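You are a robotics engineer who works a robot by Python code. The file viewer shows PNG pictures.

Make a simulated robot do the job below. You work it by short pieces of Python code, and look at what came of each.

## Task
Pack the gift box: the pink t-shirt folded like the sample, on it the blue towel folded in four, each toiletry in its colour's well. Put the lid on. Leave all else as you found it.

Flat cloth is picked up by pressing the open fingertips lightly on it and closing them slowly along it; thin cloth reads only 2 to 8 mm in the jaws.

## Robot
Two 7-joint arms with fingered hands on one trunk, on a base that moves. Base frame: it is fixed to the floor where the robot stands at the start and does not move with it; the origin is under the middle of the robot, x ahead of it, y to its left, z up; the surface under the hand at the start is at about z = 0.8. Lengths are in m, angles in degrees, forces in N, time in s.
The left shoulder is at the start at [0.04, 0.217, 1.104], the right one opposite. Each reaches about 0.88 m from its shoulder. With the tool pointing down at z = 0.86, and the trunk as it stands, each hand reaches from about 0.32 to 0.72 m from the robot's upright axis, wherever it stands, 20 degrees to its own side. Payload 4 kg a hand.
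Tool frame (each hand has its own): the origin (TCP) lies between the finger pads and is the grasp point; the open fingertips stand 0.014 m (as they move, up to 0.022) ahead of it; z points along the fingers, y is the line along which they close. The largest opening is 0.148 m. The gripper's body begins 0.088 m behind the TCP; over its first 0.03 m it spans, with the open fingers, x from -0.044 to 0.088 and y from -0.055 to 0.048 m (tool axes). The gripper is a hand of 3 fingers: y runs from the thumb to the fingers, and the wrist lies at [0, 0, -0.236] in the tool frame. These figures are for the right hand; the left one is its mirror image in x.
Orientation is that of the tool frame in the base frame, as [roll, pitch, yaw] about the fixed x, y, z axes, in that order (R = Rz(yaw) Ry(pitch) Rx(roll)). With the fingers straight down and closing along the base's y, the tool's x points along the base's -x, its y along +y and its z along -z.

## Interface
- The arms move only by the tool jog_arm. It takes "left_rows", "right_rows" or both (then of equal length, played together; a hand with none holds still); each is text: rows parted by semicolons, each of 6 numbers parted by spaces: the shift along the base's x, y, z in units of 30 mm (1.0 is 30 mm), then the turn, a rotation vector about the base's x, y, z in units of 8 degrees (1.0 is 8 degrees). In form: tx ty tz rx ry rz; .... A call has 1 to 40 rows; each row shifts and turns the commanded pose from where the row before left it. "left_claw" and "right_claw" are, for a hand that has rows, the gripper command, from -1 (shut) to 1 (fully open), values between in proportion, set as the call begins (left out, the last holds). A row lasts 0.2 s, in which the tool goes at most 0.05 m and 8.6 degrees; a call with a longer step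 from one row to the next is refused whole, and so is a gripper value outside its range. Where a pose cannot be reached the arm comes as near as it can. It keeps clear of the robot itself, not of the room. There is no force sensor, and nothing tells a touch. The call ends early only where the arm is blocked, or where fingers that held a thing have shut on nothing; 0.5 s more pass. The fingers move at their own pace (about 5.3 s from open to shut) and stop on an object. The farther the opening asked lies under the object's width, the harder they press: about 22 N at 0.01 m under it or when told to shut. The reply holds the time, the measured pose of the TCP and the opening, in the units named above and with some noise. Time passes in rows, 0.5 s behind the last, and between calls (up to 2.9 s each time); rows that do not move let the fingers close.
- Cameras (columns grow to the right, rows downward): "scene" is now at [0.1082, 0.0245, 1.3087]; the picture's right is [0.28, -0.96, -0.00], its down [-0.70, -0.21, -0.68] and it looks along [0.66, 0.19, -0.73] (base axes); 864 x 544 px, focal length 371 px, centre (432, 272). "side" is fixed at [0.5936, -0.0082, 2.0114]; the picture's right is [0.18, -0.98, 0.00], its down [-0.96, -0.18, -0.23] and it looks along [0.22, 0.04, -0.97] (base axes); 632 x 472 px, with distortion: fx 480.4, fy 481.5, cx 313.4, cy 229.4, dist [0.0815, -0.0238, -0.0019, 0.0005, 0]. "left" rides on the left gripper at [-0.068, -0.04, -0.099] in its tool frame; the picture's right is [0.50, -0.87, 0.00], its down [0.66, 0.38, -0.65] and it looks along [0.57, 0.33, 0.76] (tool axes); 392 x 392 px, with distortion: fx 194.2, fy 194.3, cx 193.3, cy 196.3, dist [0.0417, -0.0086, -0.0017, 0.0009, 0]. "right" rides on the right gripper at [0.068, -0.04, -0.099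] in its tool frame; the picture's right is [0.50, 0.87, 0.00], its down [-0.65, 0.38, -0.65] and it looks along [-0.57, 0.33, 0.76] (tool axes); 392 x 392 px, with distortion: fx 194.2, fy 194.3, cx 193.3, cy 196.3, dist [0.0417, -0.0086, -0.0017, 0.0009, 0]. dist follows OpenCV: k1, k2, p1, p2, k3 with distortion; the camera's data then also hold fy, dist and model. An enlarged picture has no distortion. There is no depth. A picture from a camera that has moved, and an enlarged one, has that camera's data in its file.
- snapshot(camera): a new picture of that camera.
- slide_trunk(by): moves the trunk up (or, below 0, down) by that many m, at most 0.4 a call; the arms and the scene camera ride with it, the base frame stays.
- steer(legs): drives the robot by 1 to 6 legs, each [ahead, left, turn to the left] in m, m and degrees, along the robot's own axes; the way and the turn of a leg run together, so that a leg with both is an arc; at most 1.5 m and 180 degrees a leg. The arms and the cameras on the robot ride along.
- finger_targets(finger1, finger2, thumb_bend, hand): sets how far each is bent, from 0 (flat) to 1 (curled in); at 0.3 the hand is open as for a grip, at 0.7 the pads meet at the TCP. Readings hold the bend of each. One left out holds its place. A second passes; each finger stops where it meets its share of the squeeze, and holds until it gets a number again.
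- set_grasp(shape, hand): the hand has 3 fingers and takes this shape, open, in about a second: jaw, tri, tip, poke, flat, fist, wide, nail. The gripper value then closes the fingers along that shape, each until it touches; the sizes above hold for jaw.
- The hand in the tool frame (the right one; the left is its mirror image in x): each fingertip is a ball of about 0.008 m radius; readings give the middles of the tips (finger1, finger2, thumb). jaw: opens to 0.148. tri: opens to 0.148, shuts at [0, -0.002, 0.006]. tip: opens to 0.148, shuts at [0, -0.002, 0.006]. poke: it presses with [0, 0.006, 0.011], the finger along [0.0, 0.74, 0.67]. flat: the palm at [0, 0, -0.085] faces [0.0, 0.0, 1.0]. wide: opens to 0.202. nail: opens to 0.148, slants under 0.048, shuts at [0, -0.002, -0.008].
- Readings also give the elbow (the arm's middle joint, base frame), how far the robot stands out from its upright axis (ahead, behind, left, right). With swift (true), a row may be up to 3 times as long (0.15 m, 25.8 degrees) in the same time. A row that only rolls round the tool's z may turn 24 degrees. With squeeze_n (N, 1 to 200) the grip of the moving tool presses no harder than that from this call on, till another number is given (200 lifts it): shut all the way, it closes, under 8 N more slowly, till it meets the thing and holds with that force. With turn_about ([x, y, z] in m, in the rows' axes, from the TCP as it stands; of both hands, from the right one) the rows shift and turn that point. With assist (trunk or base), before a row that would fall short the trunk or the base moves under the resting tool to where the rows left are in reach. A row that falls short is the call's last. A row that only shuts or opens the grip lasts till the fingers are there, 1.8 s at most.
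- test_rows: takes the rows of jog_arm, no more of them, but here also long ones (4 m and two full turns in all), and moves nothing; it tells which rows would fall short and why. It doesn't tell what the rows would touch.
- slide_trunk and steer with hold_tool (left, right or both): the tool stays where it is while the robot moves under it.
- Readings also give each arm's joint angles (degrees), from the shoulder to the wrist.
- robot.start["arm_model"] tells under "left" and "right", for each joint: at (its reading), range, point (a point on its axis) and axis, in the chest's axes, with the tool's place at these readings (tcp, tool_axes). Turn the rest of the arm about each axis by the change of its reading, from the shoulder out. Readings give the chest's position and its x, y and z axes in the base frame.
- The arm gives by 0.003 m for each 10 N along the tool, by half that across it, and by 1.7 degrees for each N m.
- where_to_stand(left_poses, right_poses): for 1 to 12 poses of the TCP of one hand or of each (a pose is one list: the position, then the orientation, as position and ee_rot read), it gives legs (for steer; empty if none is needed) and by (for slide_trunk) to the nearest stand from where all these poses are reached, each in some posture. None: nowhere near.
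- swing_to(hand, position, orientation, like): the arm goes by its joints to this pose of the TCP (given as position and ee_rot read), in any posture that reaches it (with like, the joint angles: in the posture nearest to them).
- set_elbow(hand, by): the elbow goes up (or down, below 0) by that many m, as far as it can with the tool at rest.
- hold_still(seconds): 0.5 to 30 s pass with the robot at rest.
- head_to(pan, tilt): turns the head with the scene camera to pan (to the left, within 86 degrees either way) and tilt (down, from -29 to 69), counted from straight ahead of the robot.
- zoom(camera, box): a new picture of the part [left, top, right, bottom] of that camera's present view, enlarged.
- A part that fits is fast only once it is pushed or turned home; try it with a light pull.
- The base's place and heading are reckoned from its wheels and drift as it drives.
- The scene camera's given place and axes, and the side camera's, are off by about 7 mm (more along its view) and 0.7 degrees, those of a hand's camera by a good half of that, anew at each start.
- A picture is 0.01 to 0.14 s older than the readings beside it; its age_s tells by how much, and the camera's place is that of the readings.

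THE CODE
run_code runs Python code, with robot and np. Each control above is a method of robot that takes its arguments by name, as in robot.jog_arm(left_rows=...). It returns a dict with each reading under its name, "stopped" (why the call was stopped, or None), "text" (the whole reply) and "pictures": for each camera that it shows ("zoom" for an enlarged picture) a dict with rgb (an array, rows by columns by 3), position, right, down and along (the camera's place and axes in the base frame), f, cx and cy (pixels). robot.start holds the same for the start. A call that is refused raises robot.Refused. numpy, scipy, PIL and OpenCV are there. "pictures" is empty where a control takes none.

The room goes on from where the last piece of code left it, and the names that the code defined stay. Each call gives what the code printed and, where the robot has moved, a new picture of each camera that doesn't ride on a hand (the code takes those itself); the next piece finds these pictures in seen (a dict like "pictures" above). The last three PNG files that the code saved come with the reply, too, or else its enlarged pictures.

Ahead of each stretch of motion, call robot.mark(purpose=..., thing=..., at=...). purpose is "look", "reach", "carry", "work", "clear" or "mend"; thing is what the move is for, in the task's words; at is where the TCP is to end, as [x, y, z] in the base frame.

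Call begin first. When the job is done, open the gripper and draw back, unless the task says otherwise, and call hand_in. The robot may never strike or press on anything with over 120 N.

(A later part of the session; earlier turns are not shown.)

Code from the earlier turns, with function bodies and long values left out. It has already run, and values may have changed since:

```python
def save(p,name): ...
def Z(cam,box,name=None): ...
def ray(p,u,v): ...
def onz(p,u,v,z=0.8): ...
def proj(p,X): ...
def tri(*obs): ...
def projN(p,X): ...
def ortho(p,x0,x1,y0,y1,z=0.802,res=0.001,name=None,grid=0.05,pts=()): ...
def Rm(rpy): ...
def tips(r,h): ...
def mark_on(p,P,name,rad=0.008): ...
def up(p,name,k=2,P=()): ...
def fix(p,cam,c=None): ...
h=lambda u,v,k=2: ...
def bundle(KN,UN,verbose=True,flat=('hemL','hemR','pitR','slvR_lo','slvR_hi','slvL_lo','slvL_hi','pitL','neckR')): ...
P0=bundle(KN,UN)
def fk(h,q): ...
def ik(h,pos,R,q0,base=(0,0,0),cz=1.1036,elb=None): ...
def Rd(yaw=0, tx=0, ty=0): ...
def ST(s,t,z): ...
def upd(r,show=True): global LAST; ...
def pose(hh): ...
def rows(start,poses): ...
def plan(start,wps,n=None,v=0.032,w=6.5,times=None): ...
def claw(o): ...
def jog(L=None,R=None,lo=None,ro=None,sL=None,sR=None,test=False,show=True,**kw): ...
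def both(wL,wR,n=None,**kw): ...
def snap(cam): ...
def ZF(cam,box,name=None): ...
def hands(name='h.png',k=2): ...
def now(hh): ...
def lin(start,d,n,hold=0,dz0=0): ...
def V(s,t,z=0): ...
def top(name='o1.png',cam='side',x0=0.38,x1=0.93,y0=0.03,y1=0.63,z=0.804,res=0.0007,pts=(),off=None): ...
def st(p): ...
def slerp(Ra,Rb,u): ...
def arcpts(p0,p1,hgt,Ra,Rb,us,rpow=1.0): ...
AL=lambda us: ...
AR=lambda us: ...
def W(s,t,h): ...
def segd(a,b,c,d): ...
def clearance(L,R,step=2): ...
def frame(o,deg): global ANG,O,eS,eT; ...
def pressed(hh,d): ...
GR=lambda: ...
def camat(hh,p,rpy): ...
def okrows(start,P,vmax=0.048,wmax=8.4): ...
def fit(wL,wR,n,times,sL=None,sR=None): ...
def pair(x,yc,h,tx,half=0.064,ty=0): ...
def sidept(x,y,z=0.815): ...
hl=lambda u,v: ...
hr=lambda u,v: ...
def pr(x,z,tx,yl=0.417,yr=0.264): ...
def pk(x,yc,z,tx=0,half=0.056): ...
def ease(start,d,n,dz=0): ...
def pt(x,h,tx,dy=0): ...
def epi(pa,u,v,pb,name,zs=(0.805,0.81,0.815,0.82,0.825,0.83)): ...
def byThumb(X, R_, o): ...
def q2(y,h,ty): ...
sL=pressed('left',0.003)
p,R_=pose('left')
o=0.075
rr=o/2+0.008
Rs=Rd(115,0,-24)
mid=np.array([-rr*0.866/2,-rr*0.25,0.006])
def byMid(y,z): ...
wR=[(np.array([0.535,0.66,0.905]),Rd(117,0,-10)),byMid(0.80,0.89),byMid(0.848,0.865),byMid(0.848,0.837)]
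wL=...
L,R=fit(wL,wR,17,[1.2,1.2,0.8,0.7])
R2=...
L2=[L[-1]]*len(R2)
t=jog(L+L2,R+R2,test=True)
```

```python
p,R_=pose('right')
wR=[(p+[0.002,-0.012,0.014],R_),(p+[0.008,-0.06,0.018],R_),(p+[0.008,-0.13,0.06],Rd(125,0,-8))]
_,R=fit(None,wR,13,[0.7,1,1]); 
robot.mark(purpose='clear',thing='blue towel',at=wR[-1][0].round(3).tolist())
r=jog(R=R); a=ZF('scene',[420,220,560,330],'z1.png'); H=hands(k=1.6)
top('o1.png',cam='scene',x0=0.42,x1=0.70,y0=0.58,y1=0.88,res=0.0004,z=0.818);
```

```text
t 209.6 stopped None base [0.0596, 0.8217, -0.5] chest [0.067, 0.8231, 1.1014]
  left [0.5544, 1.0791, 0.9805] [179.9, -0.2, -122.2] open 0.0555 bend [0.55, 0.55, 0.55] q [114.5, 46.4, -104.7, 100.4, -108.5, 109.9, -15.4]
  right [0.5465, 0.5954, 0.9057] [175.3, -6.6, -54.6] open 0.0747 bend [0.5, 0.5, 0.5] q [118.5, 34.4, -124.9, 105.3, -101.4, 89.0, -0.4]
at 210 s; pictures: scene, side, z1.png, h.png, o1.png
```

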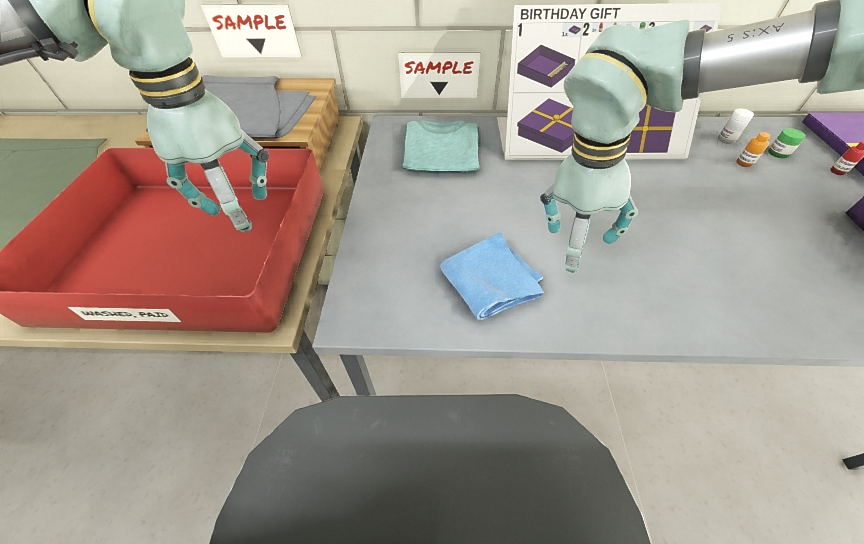

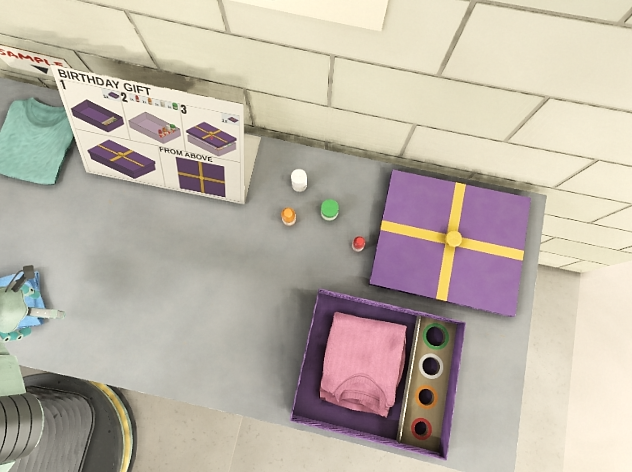

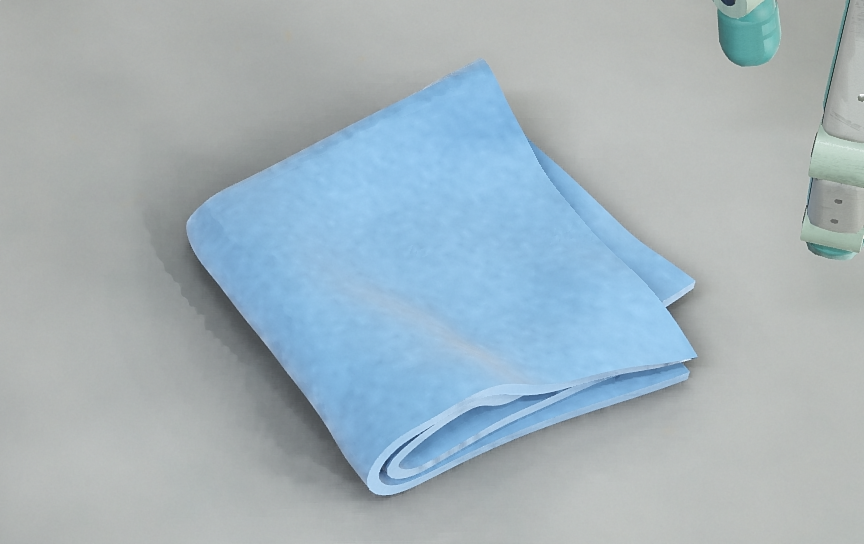

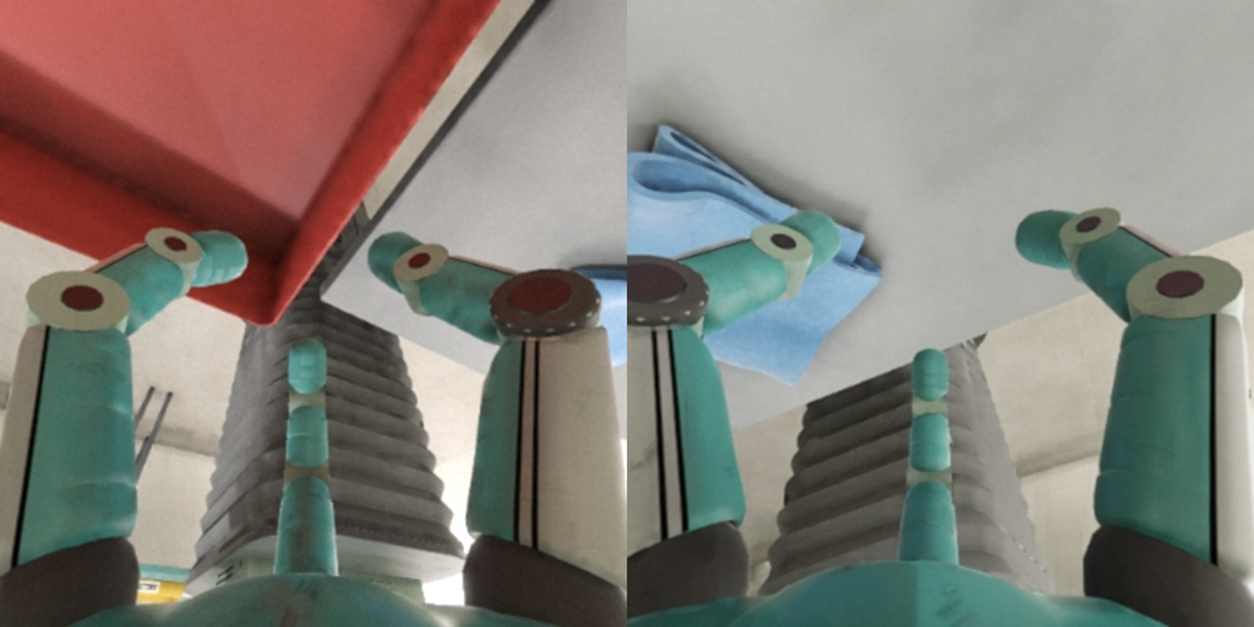

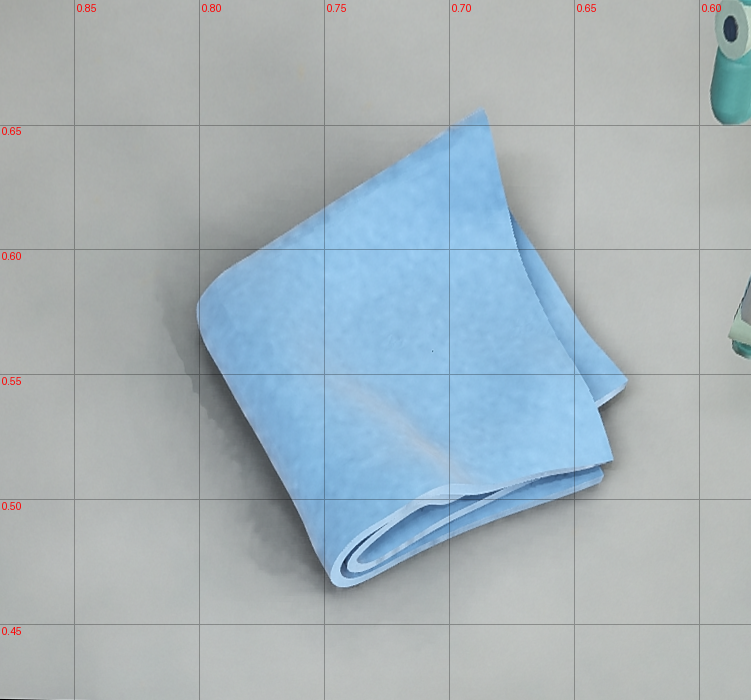

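```python
nin=np.array([np.cos(np.radians(297)),np.sin(np.radians(297)),0])
def Rlean(yaw,deg,dirv): return Rd(yaw,deg*dirv[0],deg*dirv[1])
Rg=Rlean(27,8,nin); gL=np.array([0.523,0.772,0.8172])+nin*0.003
print([gL+Rg@np.array(v) for v in ([0,-0.034,0.006],[-0.0294,0.017,0.006],[0.0294,0.017,0.006])])
wL=[(np.array([0.545,0.93,0.96]),Rd(45)),(gL+[0,0.02,0.075],Rlean(29,7,nin)),(gL+[0,0,0.03],Rg),(gL,Rg)]
wR=[(np.array([0.53,0.56,0.93]),Rd(120)),(np.array([0.51,0.52,0.96]),Rd(118)),(np.array([0.50,0.51,0.965]),Rd(118)),(np.array([0.50,0.51,0.965]),Rd(118))]
L,R=fit(wL,wR,20,[1.2,1.3,0.7,0.8]); clearance(L,R,4); t=jog(L,R,test=True)
if 'every row' in t['text']:
    robot.mark(purpose='reach',thing='folded blue towel',at=gL.round(3).tolist())
    r=jog(L,R,lo=0.052); print(tips(r,'left')); H=hands(k=1.6); a=ZF('scene',[400,215,560,335],'z1.png')
```

```text
[array([0.54  , 0.7386, 0.816 ]), array([0.5433, 0.7969, 0.8089]), array([0.4909, 0.7702, 0.8089])]
clear [0.323, 0.267, 0.198, 0.173, 0.172, 0.172] [  90.   10. -100.   97. -120.   87.    0.] [ 129.   53. -127.  110.  -98.   95.   -9.]
every row is in reach
left fingertips at the last pose, as now bent (base frame): [[0.543, 0.799, 0.809], [0.489, 0.771, 0.808], [0.541, 0.739, 0.816]]
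right fingertips at the last pose, as now bent (base frame): [[0.498, 0.466, 0.959], [0.461, 0.536, 0.959], [0.54, 0.532, 0.959]]
t 214.7 stopped None base [0.0596, 0.8217, -0.5] chest [0.0662, 0.8214, 1.1015]
  left [0.5242, 0.7679, 0.8192] [-171.7, 0.2, -152.8] open 0.0522 bend [0.56, 0.56, 0.56] q [90.9, 10.3, -100.0, 98.7, -120.0, 86.4, 1.9]
  right [0.5003, 0.5111, 0.9646] [-179.9, 0.3, -61.8] open 0.0747 bend [0.5, 0.5, 0.5] q [128.5, 54.1, -124.0, 111.2, -99.8, 97.2, -9.2]
[[0.5427 0.7952 0.8118]
 [0.4901 0.769  0.8107]
 [0.54   0.7371 0.8182]]
at 215 s; pictures: scene, side, h.png, z1.png
```

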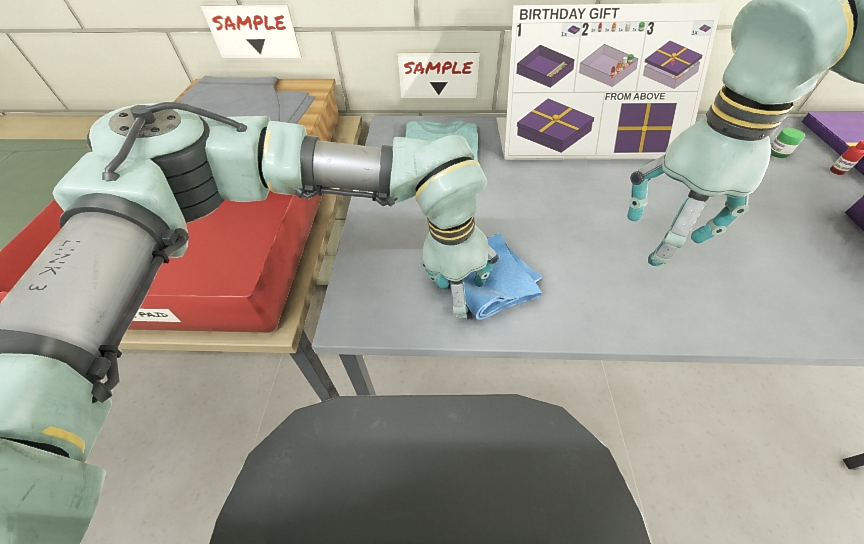

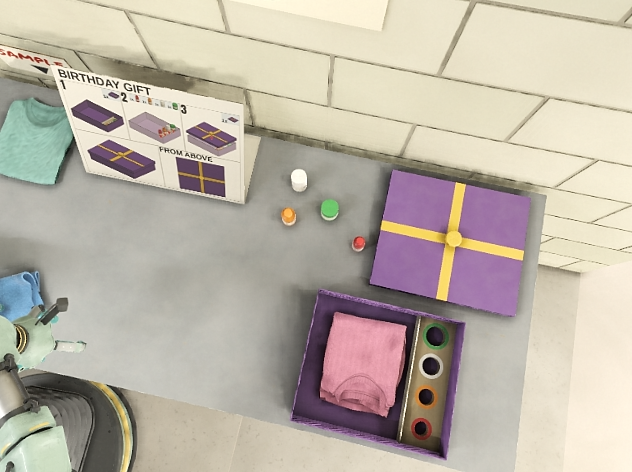

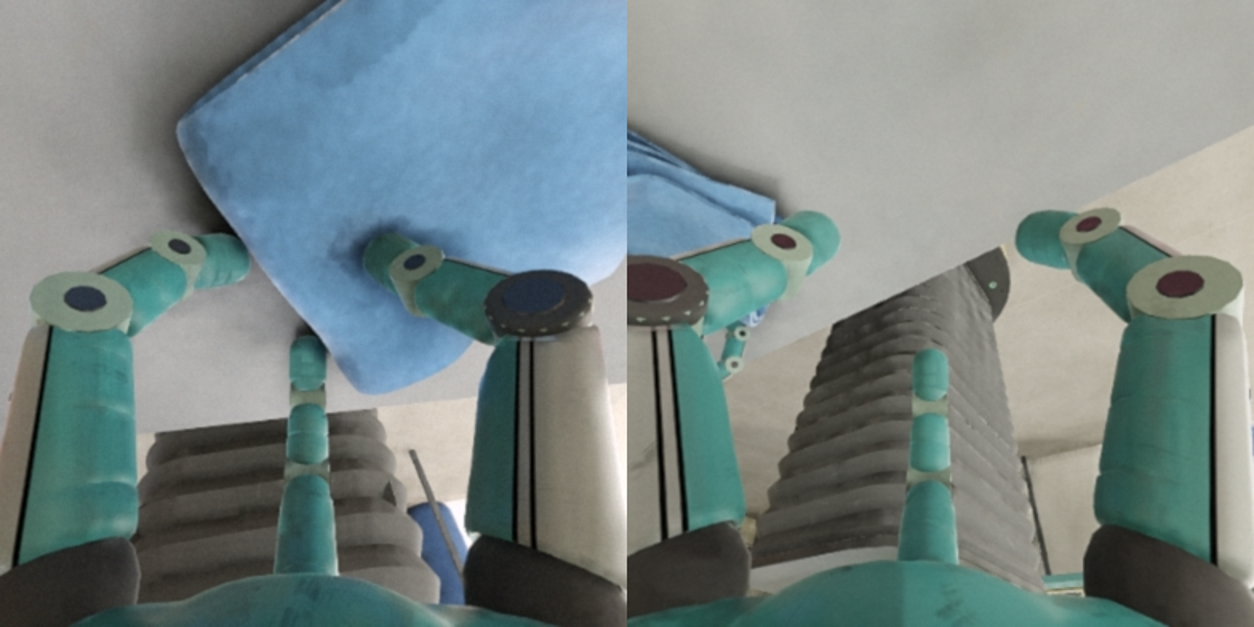

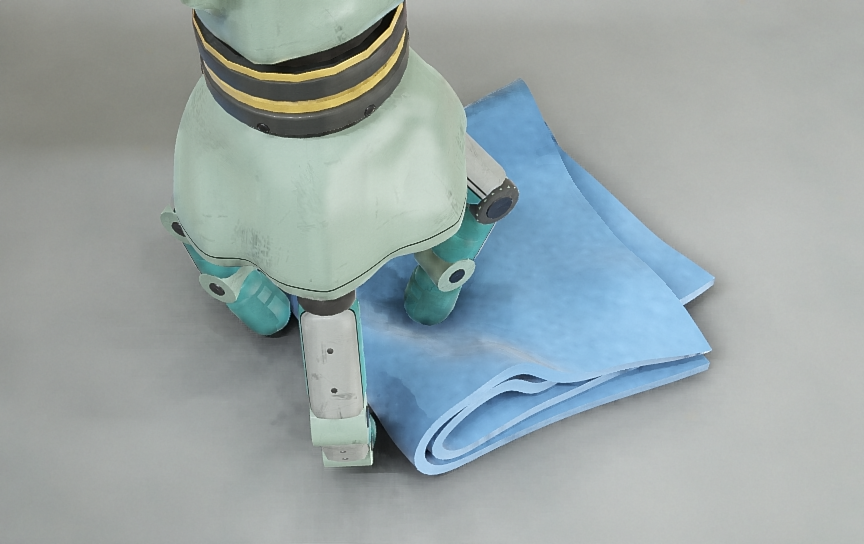

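```python
r=jog(L=lin(pose('left'),nin*0.014+np.array([0,0,-0.001]),6,6,0.0),lo=0); print(r['left_fingertips']); H=hands(k=1.6); a=ZF('scene',[400,215,560,335],'z1.png')
```

```text
t 217.3 stopped None base [0.0597, 0.8217, -0.5] chest [0.0664, 0.8213, 1.1015]
  left [0.532, 0.7553, 0.819] [-171.7, 0.2, -152.7] open 0.0192 bend [0.69, 0.7, 0.61] q [90.8, 8.2, -99.9, 95.3, -119.3, 86.4, 0.7]
  right [0.5003, 0.5112, 0.9645] [-179.9, 0.3, -61.8] open 0.0747 bend [0.5, 0.5, 0.5] q [128.5, 54.1, -124.0, 111.3, -99.9, 97.2, -9.1]
[[-0.0097, 0.0038, 0.005], [0.0079, 0.0008, 0.0054], [0.0001, -0.0202, 0.0021]]
at 217 s; pictures: scene, side, h.png, z1.png
```

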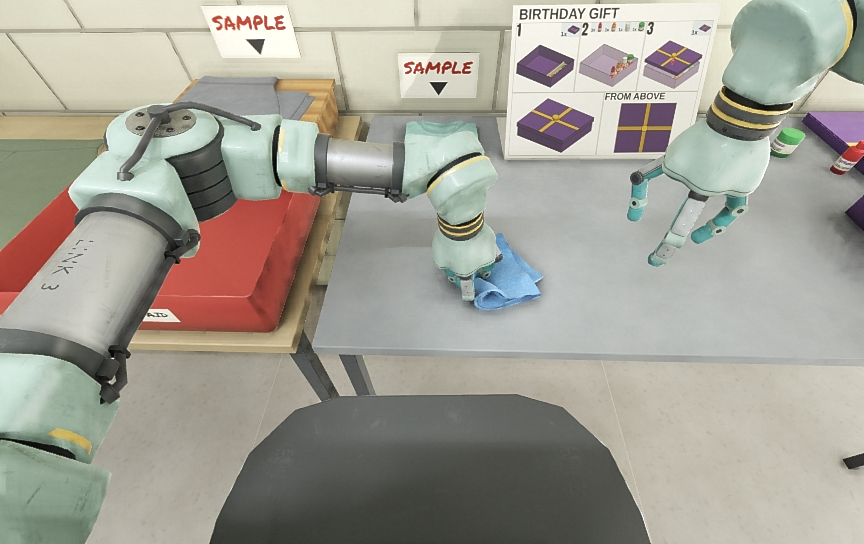

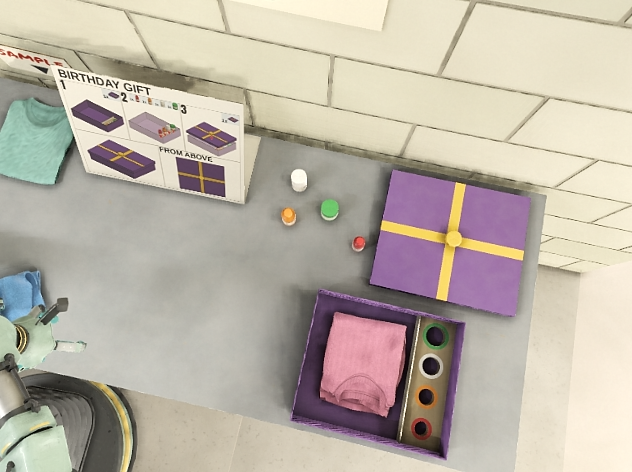

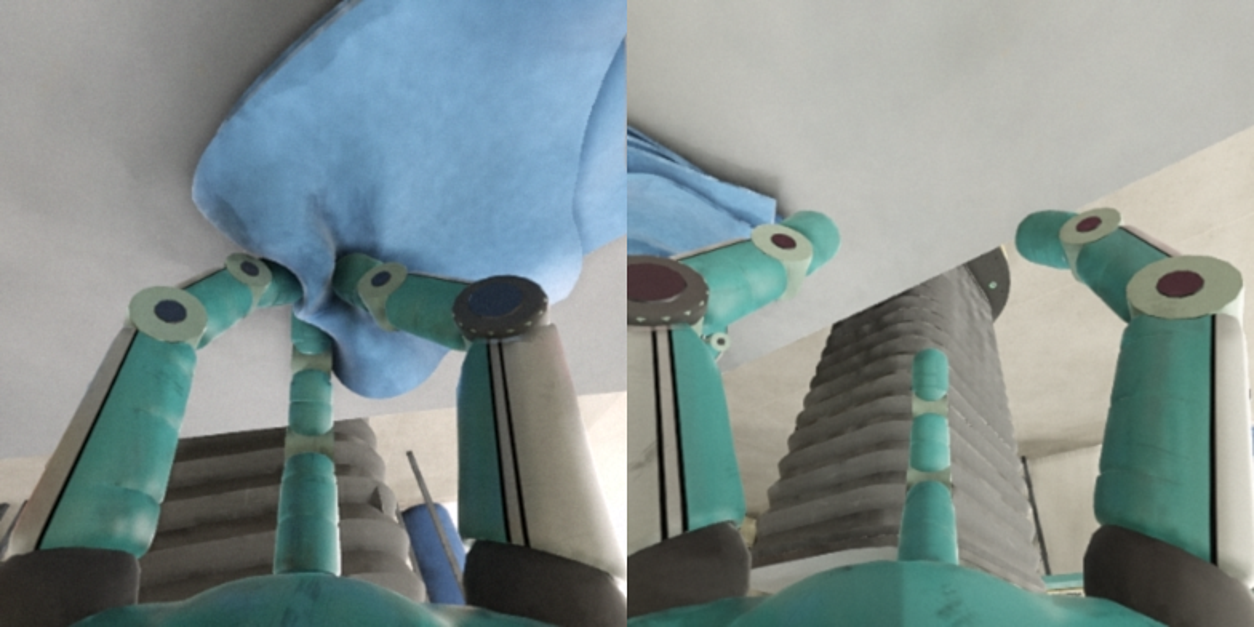

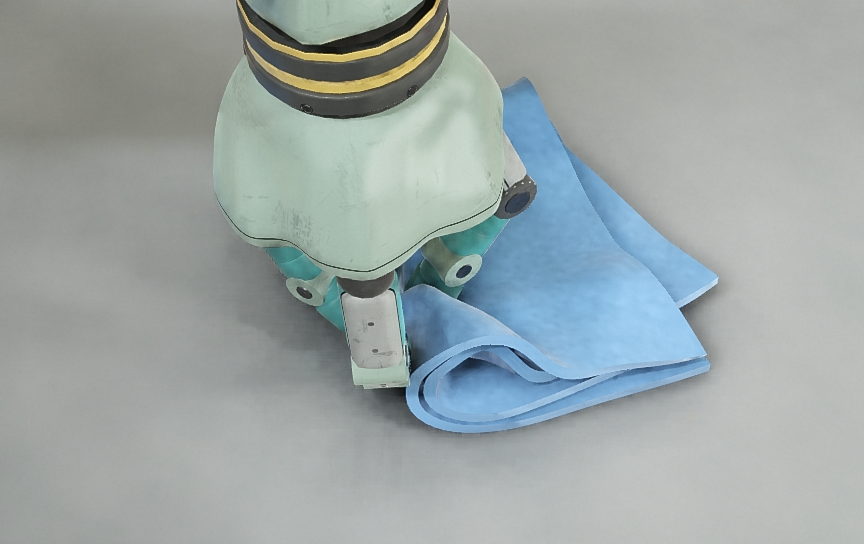

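```python
sL=(np.array([0.5307,0.7568,0.8162]),Rg)
ny=np.array([np.cos(np.radians(268)),np.sin(np.radians(268)),0])
wL=[(sL[0]+[0.004,-0.008,0.035],Rlean(27,16,nin)),(np.array([0.55,0.755,0.93]),Rlean(22,28,nin)),(np.array([0.565,0.86,1.025]),Rlean(-2,35,ny))]
L,_=fit(wL,None,16,[0.9,1,1.3],sL=sL); t=jog(L,sL=sL,test=True)
if 'every row' in t['text']:
    robot.mark(purpose='carry',thing='folded blue towel onto the t-shirt',at=[0.565,-0.09,0.85])
    r=jog(L,sL=sL); H=hands(k=1.6); a=ZF('scene',[320,80,520,260],'z1.png')
```

```text
every row is in reach
left fingertips at the last pose, as now bent (base frame): [[0.576, 0.86, 1.019], [0.557, 0.86, 1.019], [0.565, 0.843, 1.034]]
t 222.0 stopped None base [0.0596, 0.8217, -0.5] chest [0.0668, 0.8222, 1.1015]
  left [0.5659, 0.861, 1.0245] [-145.1, -0.2, 178.2] open 0.0189 bend [0.7, 0.7, 0.61] q [98.2, 35.2, -80.4, 96.2, -90.0, 86.4, -54.6]
  right [0.5005, 0.5116, 0.9645] [-179.9, 0.3, -61.8] open 0.0747 bend [0.5, 0.5, 0.5] q [128.6, 54.2, -124.0, 111.3, -99.9, 97.2, -9.2]
at 223 s; pictures: scene, side, h.png, z1.png
```

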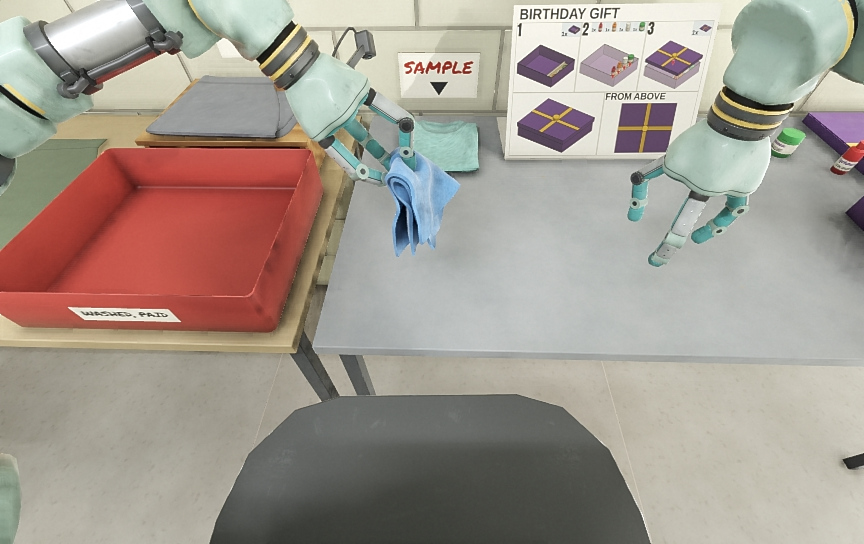

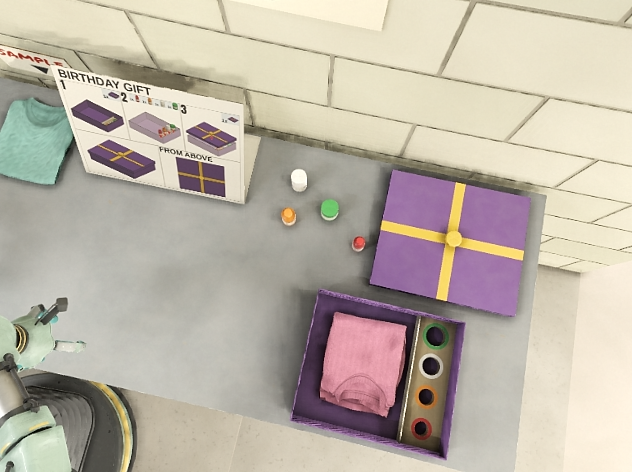

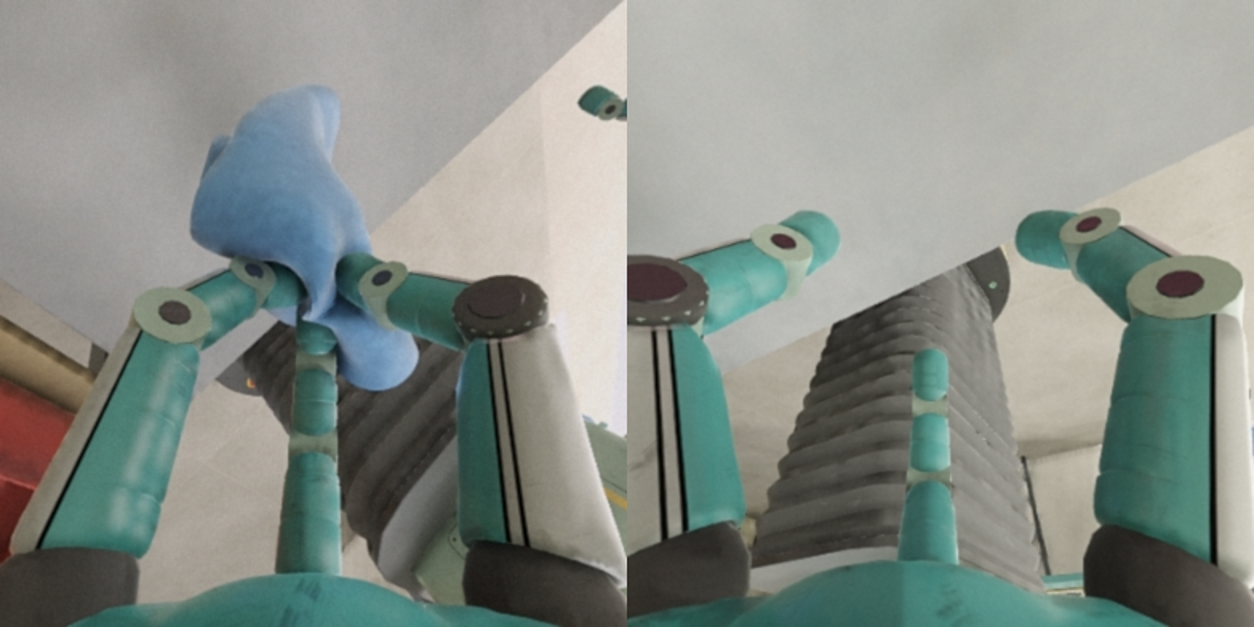

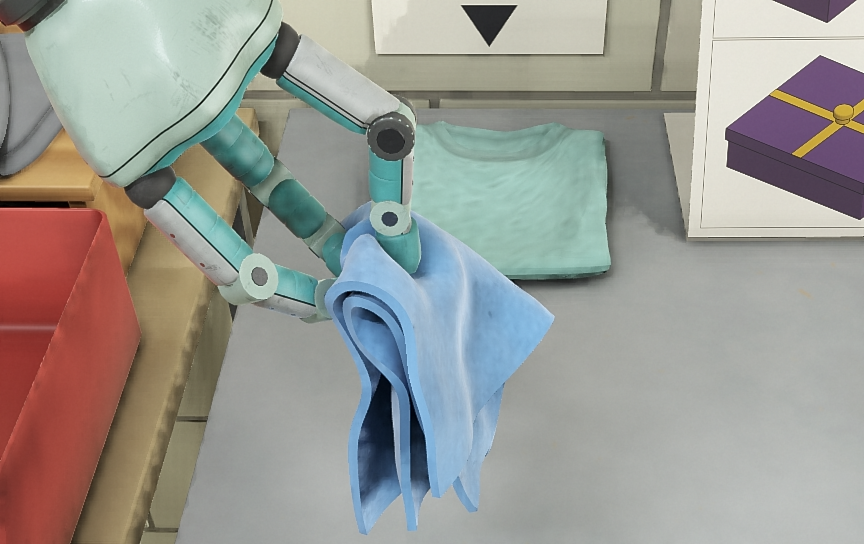

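```python
r=upd(robot.steer(legs=[[0.008,-0.925,0.4]]))
sc=ZF('scene',[300,140,660,400],'z1.png')
ortho(sc,0.36,0.76,-0.40,0.06,z=0.8248,res=0.0006,name='o2.png',pts=[P0[k] for k in('wG','wW','wO','wR')]);
top(x1=0.75,y0=-0.4,y1=0.06,res=0.0006,z=0.93);
```

```text
t 227.8 stopped None base [0.0686, -0.1001, -0.1] chest [0.0769, -0.097, 1.1015]
  left [0.5756, -0.056, 1.024] [-145.1, -0.2, 178.4] open 0.0189 bend [0.7, 0.7, 0.61] q [98.1, 35.2, -80.4, 96.3, -90.0, 86.3, -54.5]
  right [0.512, -0.4058, 0.9649] [180.0, 0.1, -62.0] open 0.0747 bend [0.5, 0.5, 0.5] q [128.5, 54.1, -124.0, 111.3, -99.9, 97.3, -8.7]
at 229 s; pictures: scene, side, z1.png, o2.png, o1.png
```

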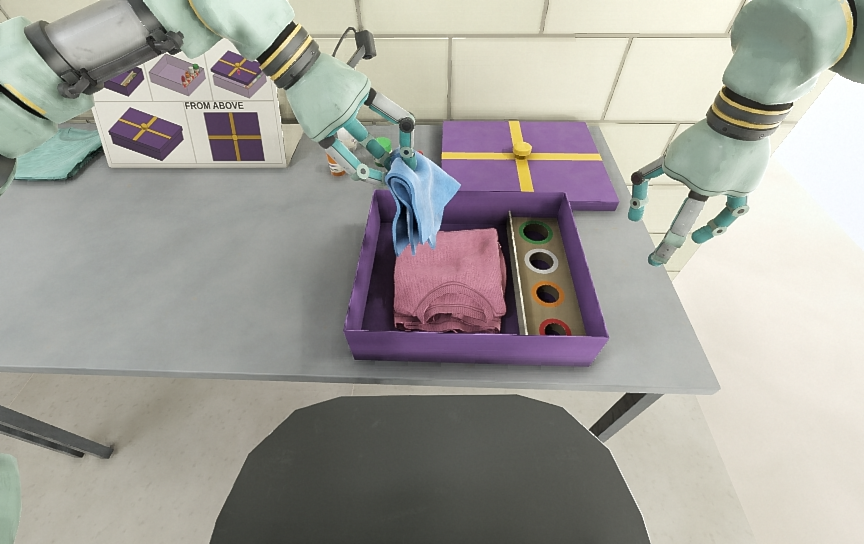

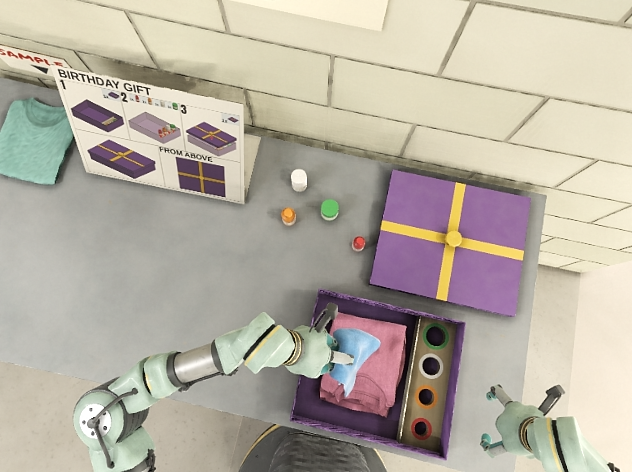

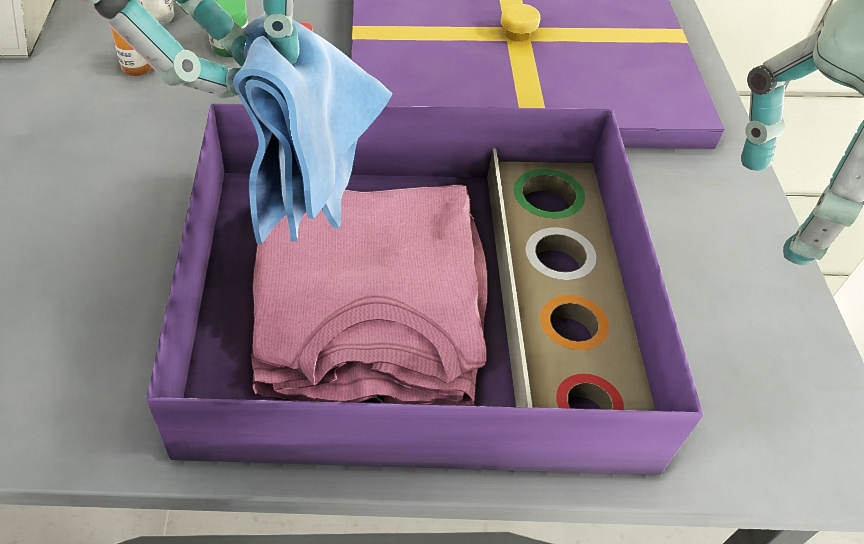

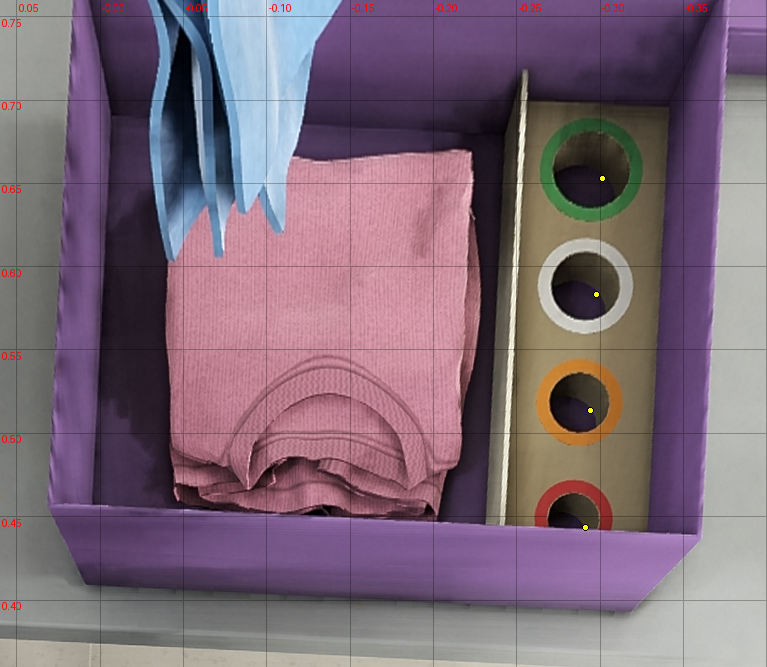

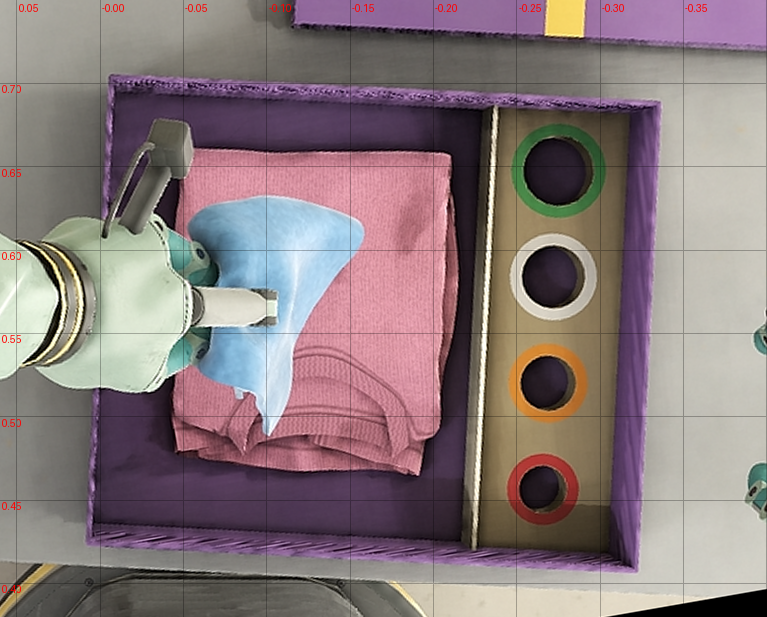

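```python
def tw(y,z,tilt,x=0.572): return (np.array([x,y,z]),Rlean(-2,tilt,ny))
wL=[tw(-0.17,1.01,35),tw(-0.222,0.972,35),tw(-0.206,0.94,35),tw(-0.156,0.905,32),tw(-0.106,0.873,22),tw(-0.082,0.855,12)]
L,_=fit(wL,None,24,[1.2,0.8,0.7,1,1,0.8]); clearance(L,[pose('right')]*len(L),3); t=jog(L,test=True)
if 'every row' in t['text']:
    r=jog(L); H=hands(k=1.6); a=ZF('scene',[340,180,560,360],'z1.png'); top(x1=0.75,y0=-0.4,y1=0.06,res=0.0006,z=0.84);
```

```text
clear [0.27, 0.216, 0.147, 0.114, 0.143, 0.189, 0.229, 0.248, 0.249] [  94.   21.  -99.   94. -107.   84.  -44.] [ 128.   54. -124.  110. -100.   97.   -9.]
every row is in reach
left fingertips at the last pose, as now bent (base frame): [[0.58, -0.082, 0.85], [0.563, -0.084, 0.85], [0.571, -0.104, 0.856]]
t 233.7 stopped None base [0.0686, -0.1001, -0.1] chest [0.077, -0.0985, 1.1015]
  left [0.5718, -0.0836, 0.8547] [-167.9, 0.2, 177.9] open 0.0189 bend [0.7, 0.7, 0.61] q [94.5, 21.4, -99.2, 95.8, -107.2, 83.5, -43.0]
  right [0.5119, -0.4072, 0.9645] [180.0, 0.2, -62.1] open 0.0747 bend [0.5, 0.5, 0.5] q [128.6, 54.1, -124.1, 111.3, -100.0, 97.3, -8.7]
at 235 s; pictures: scene, side, h.png, z1.png, o1.png
```

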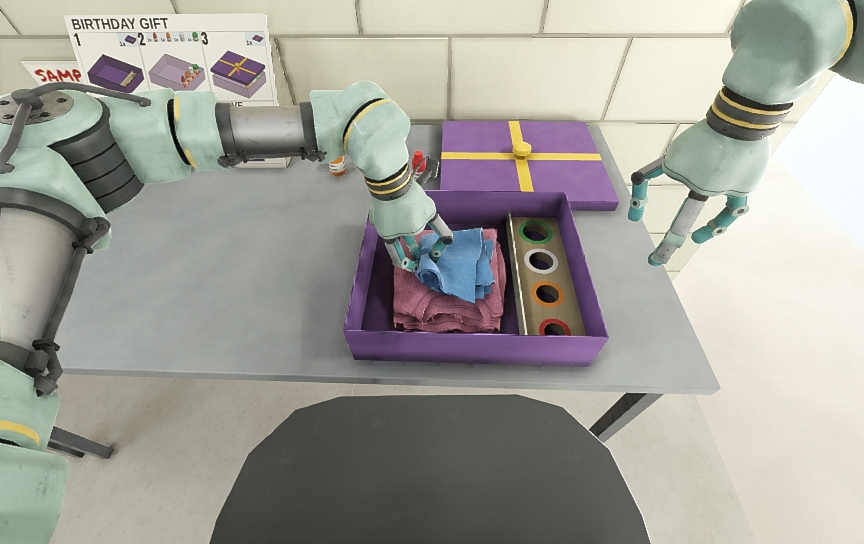

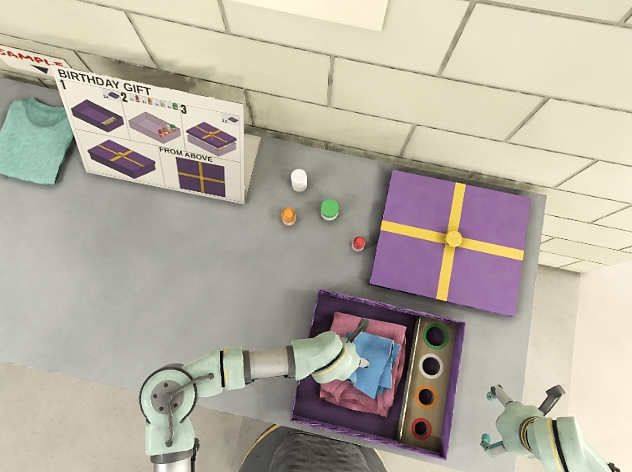

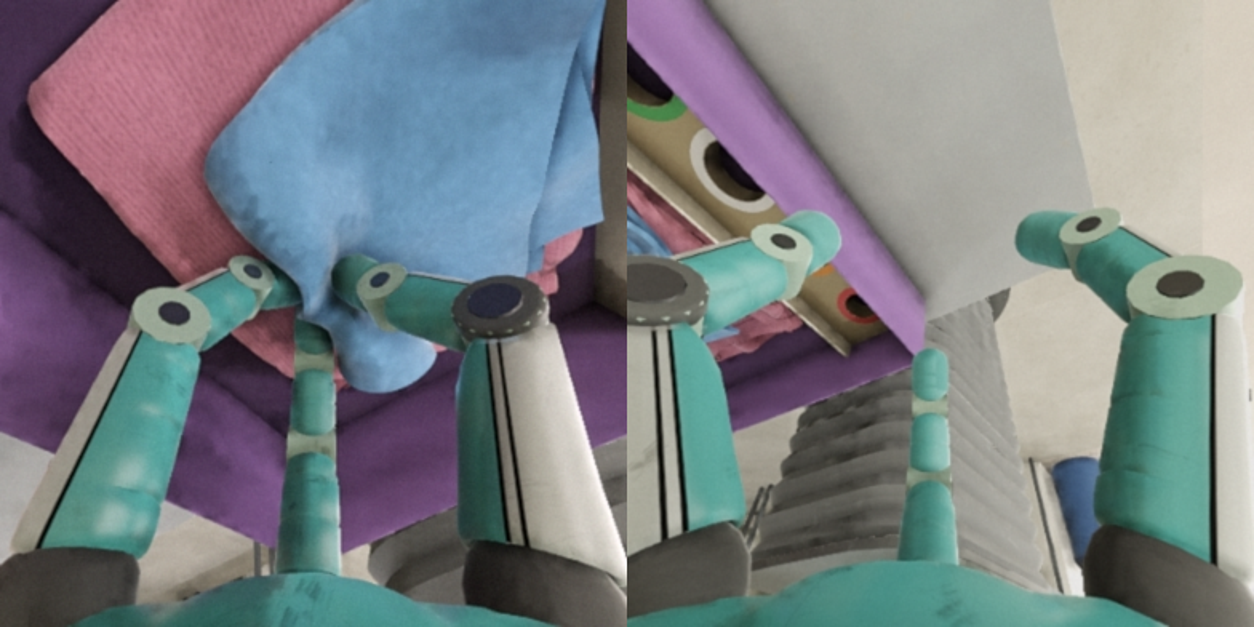

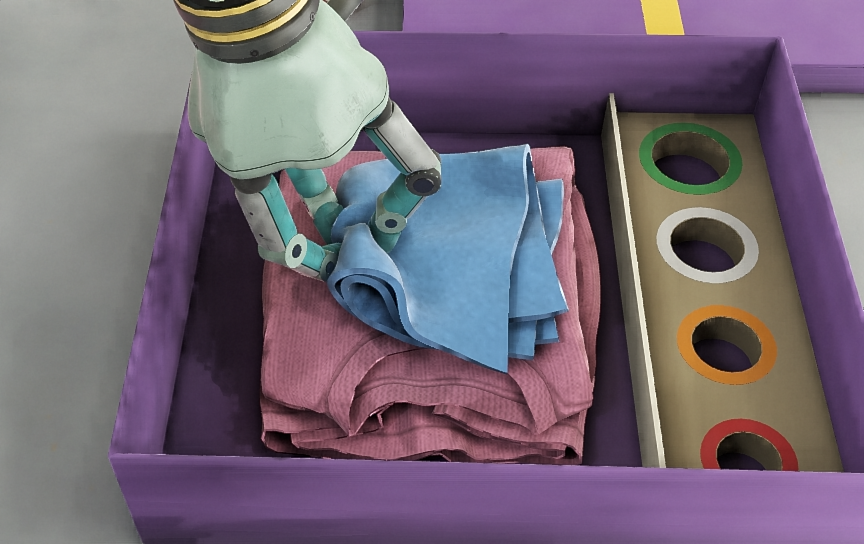

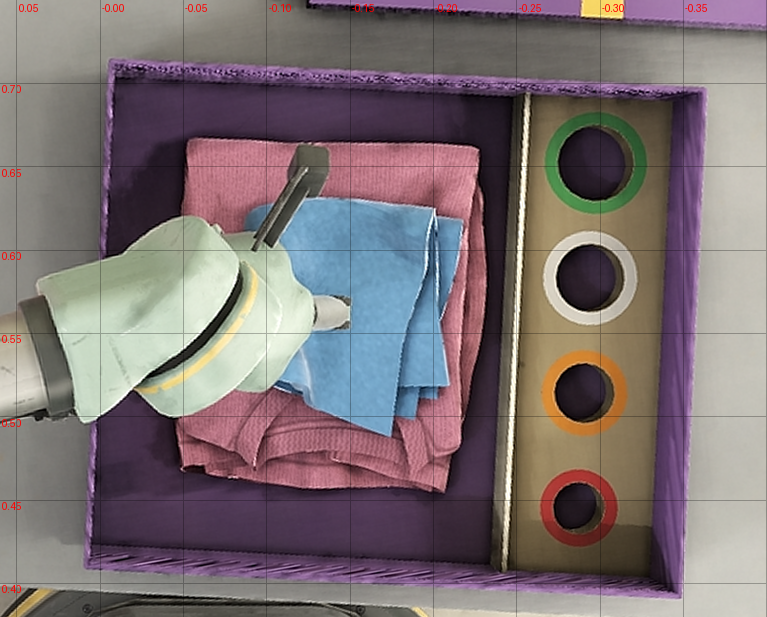

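```python
robot.mark(purpose='clear',thing='folded blue towel',at=[0.56,0.02,0.97])
p,R_=pose('left')
r=jog(L=plan((p,R_),[(p+[0,0.013,0.003],Rlean(-2,8,ny))],n=9),lo=0.06); print(tips(r,'left')); a=ZF('scene',[340,180,560,360],'z0.png')
```

```text
t 237.7 stopped None base [0.0686, -0.1001, -0.1] chest [0.077, -0.0985, 1.1014]
  left [0.5716, -0.0708, 0.8577] [-172.1, -0.3, 177.9] open 0.0607 bend [0.54, 0.53, 0.54] q [96.6, 20.6, -101.3, 95.3, -107.2, 86.7, -44.1]
  right [0.5119, -0.4072, 0.9644] [180.0, 0.2, -62.1] open 0.0747 bend [0.5, 0.5, 0.5] q [128.6, 54.1, -124.1, 111.3, -100.0, 97.3, -8.7]
[[ 0.6052 -0.0534  0.8485]
 [ 0.539  -0.051   0.8495]
 [ 0.5702 -0.1089  0.8568]]
at 238 s; pictures: scene, side, z0.png
```

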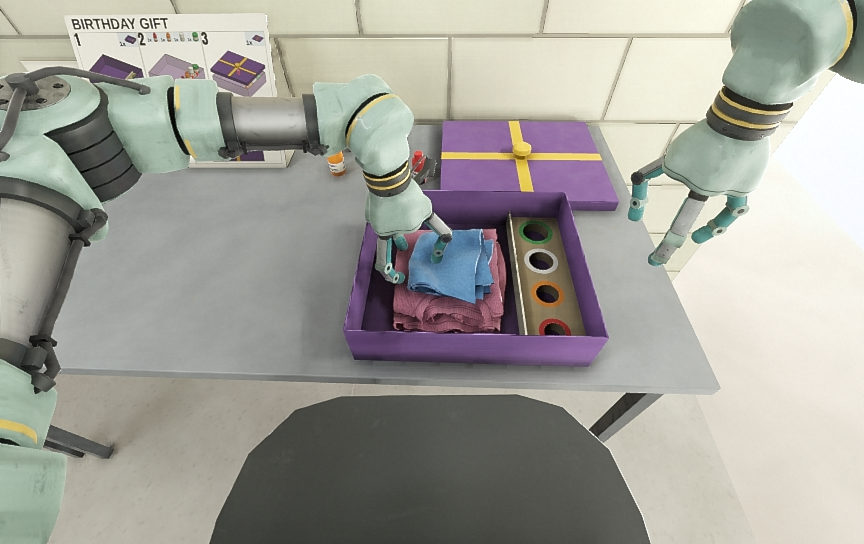

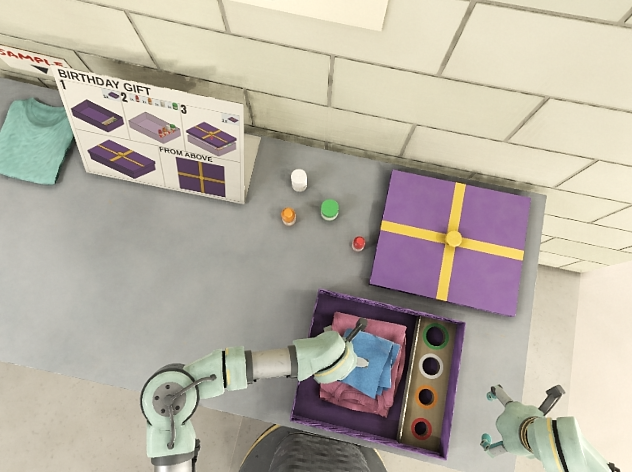

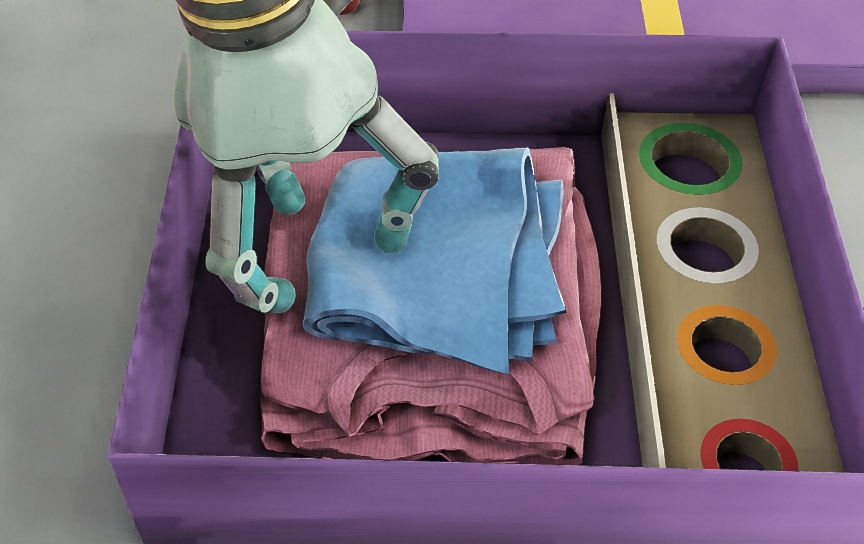

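```python
zs_=ZF('side',[335,315,410,410]); up(zs_,'z1.png',2); zc_=ZF('scene',[400,215,510,315]); save(zc_,'z2.png'); hl_=snap('left'); up(hl_,'z3.png',2)
```

```text
at 238 s; pictures: z1.png, z2.png, z3.png
```

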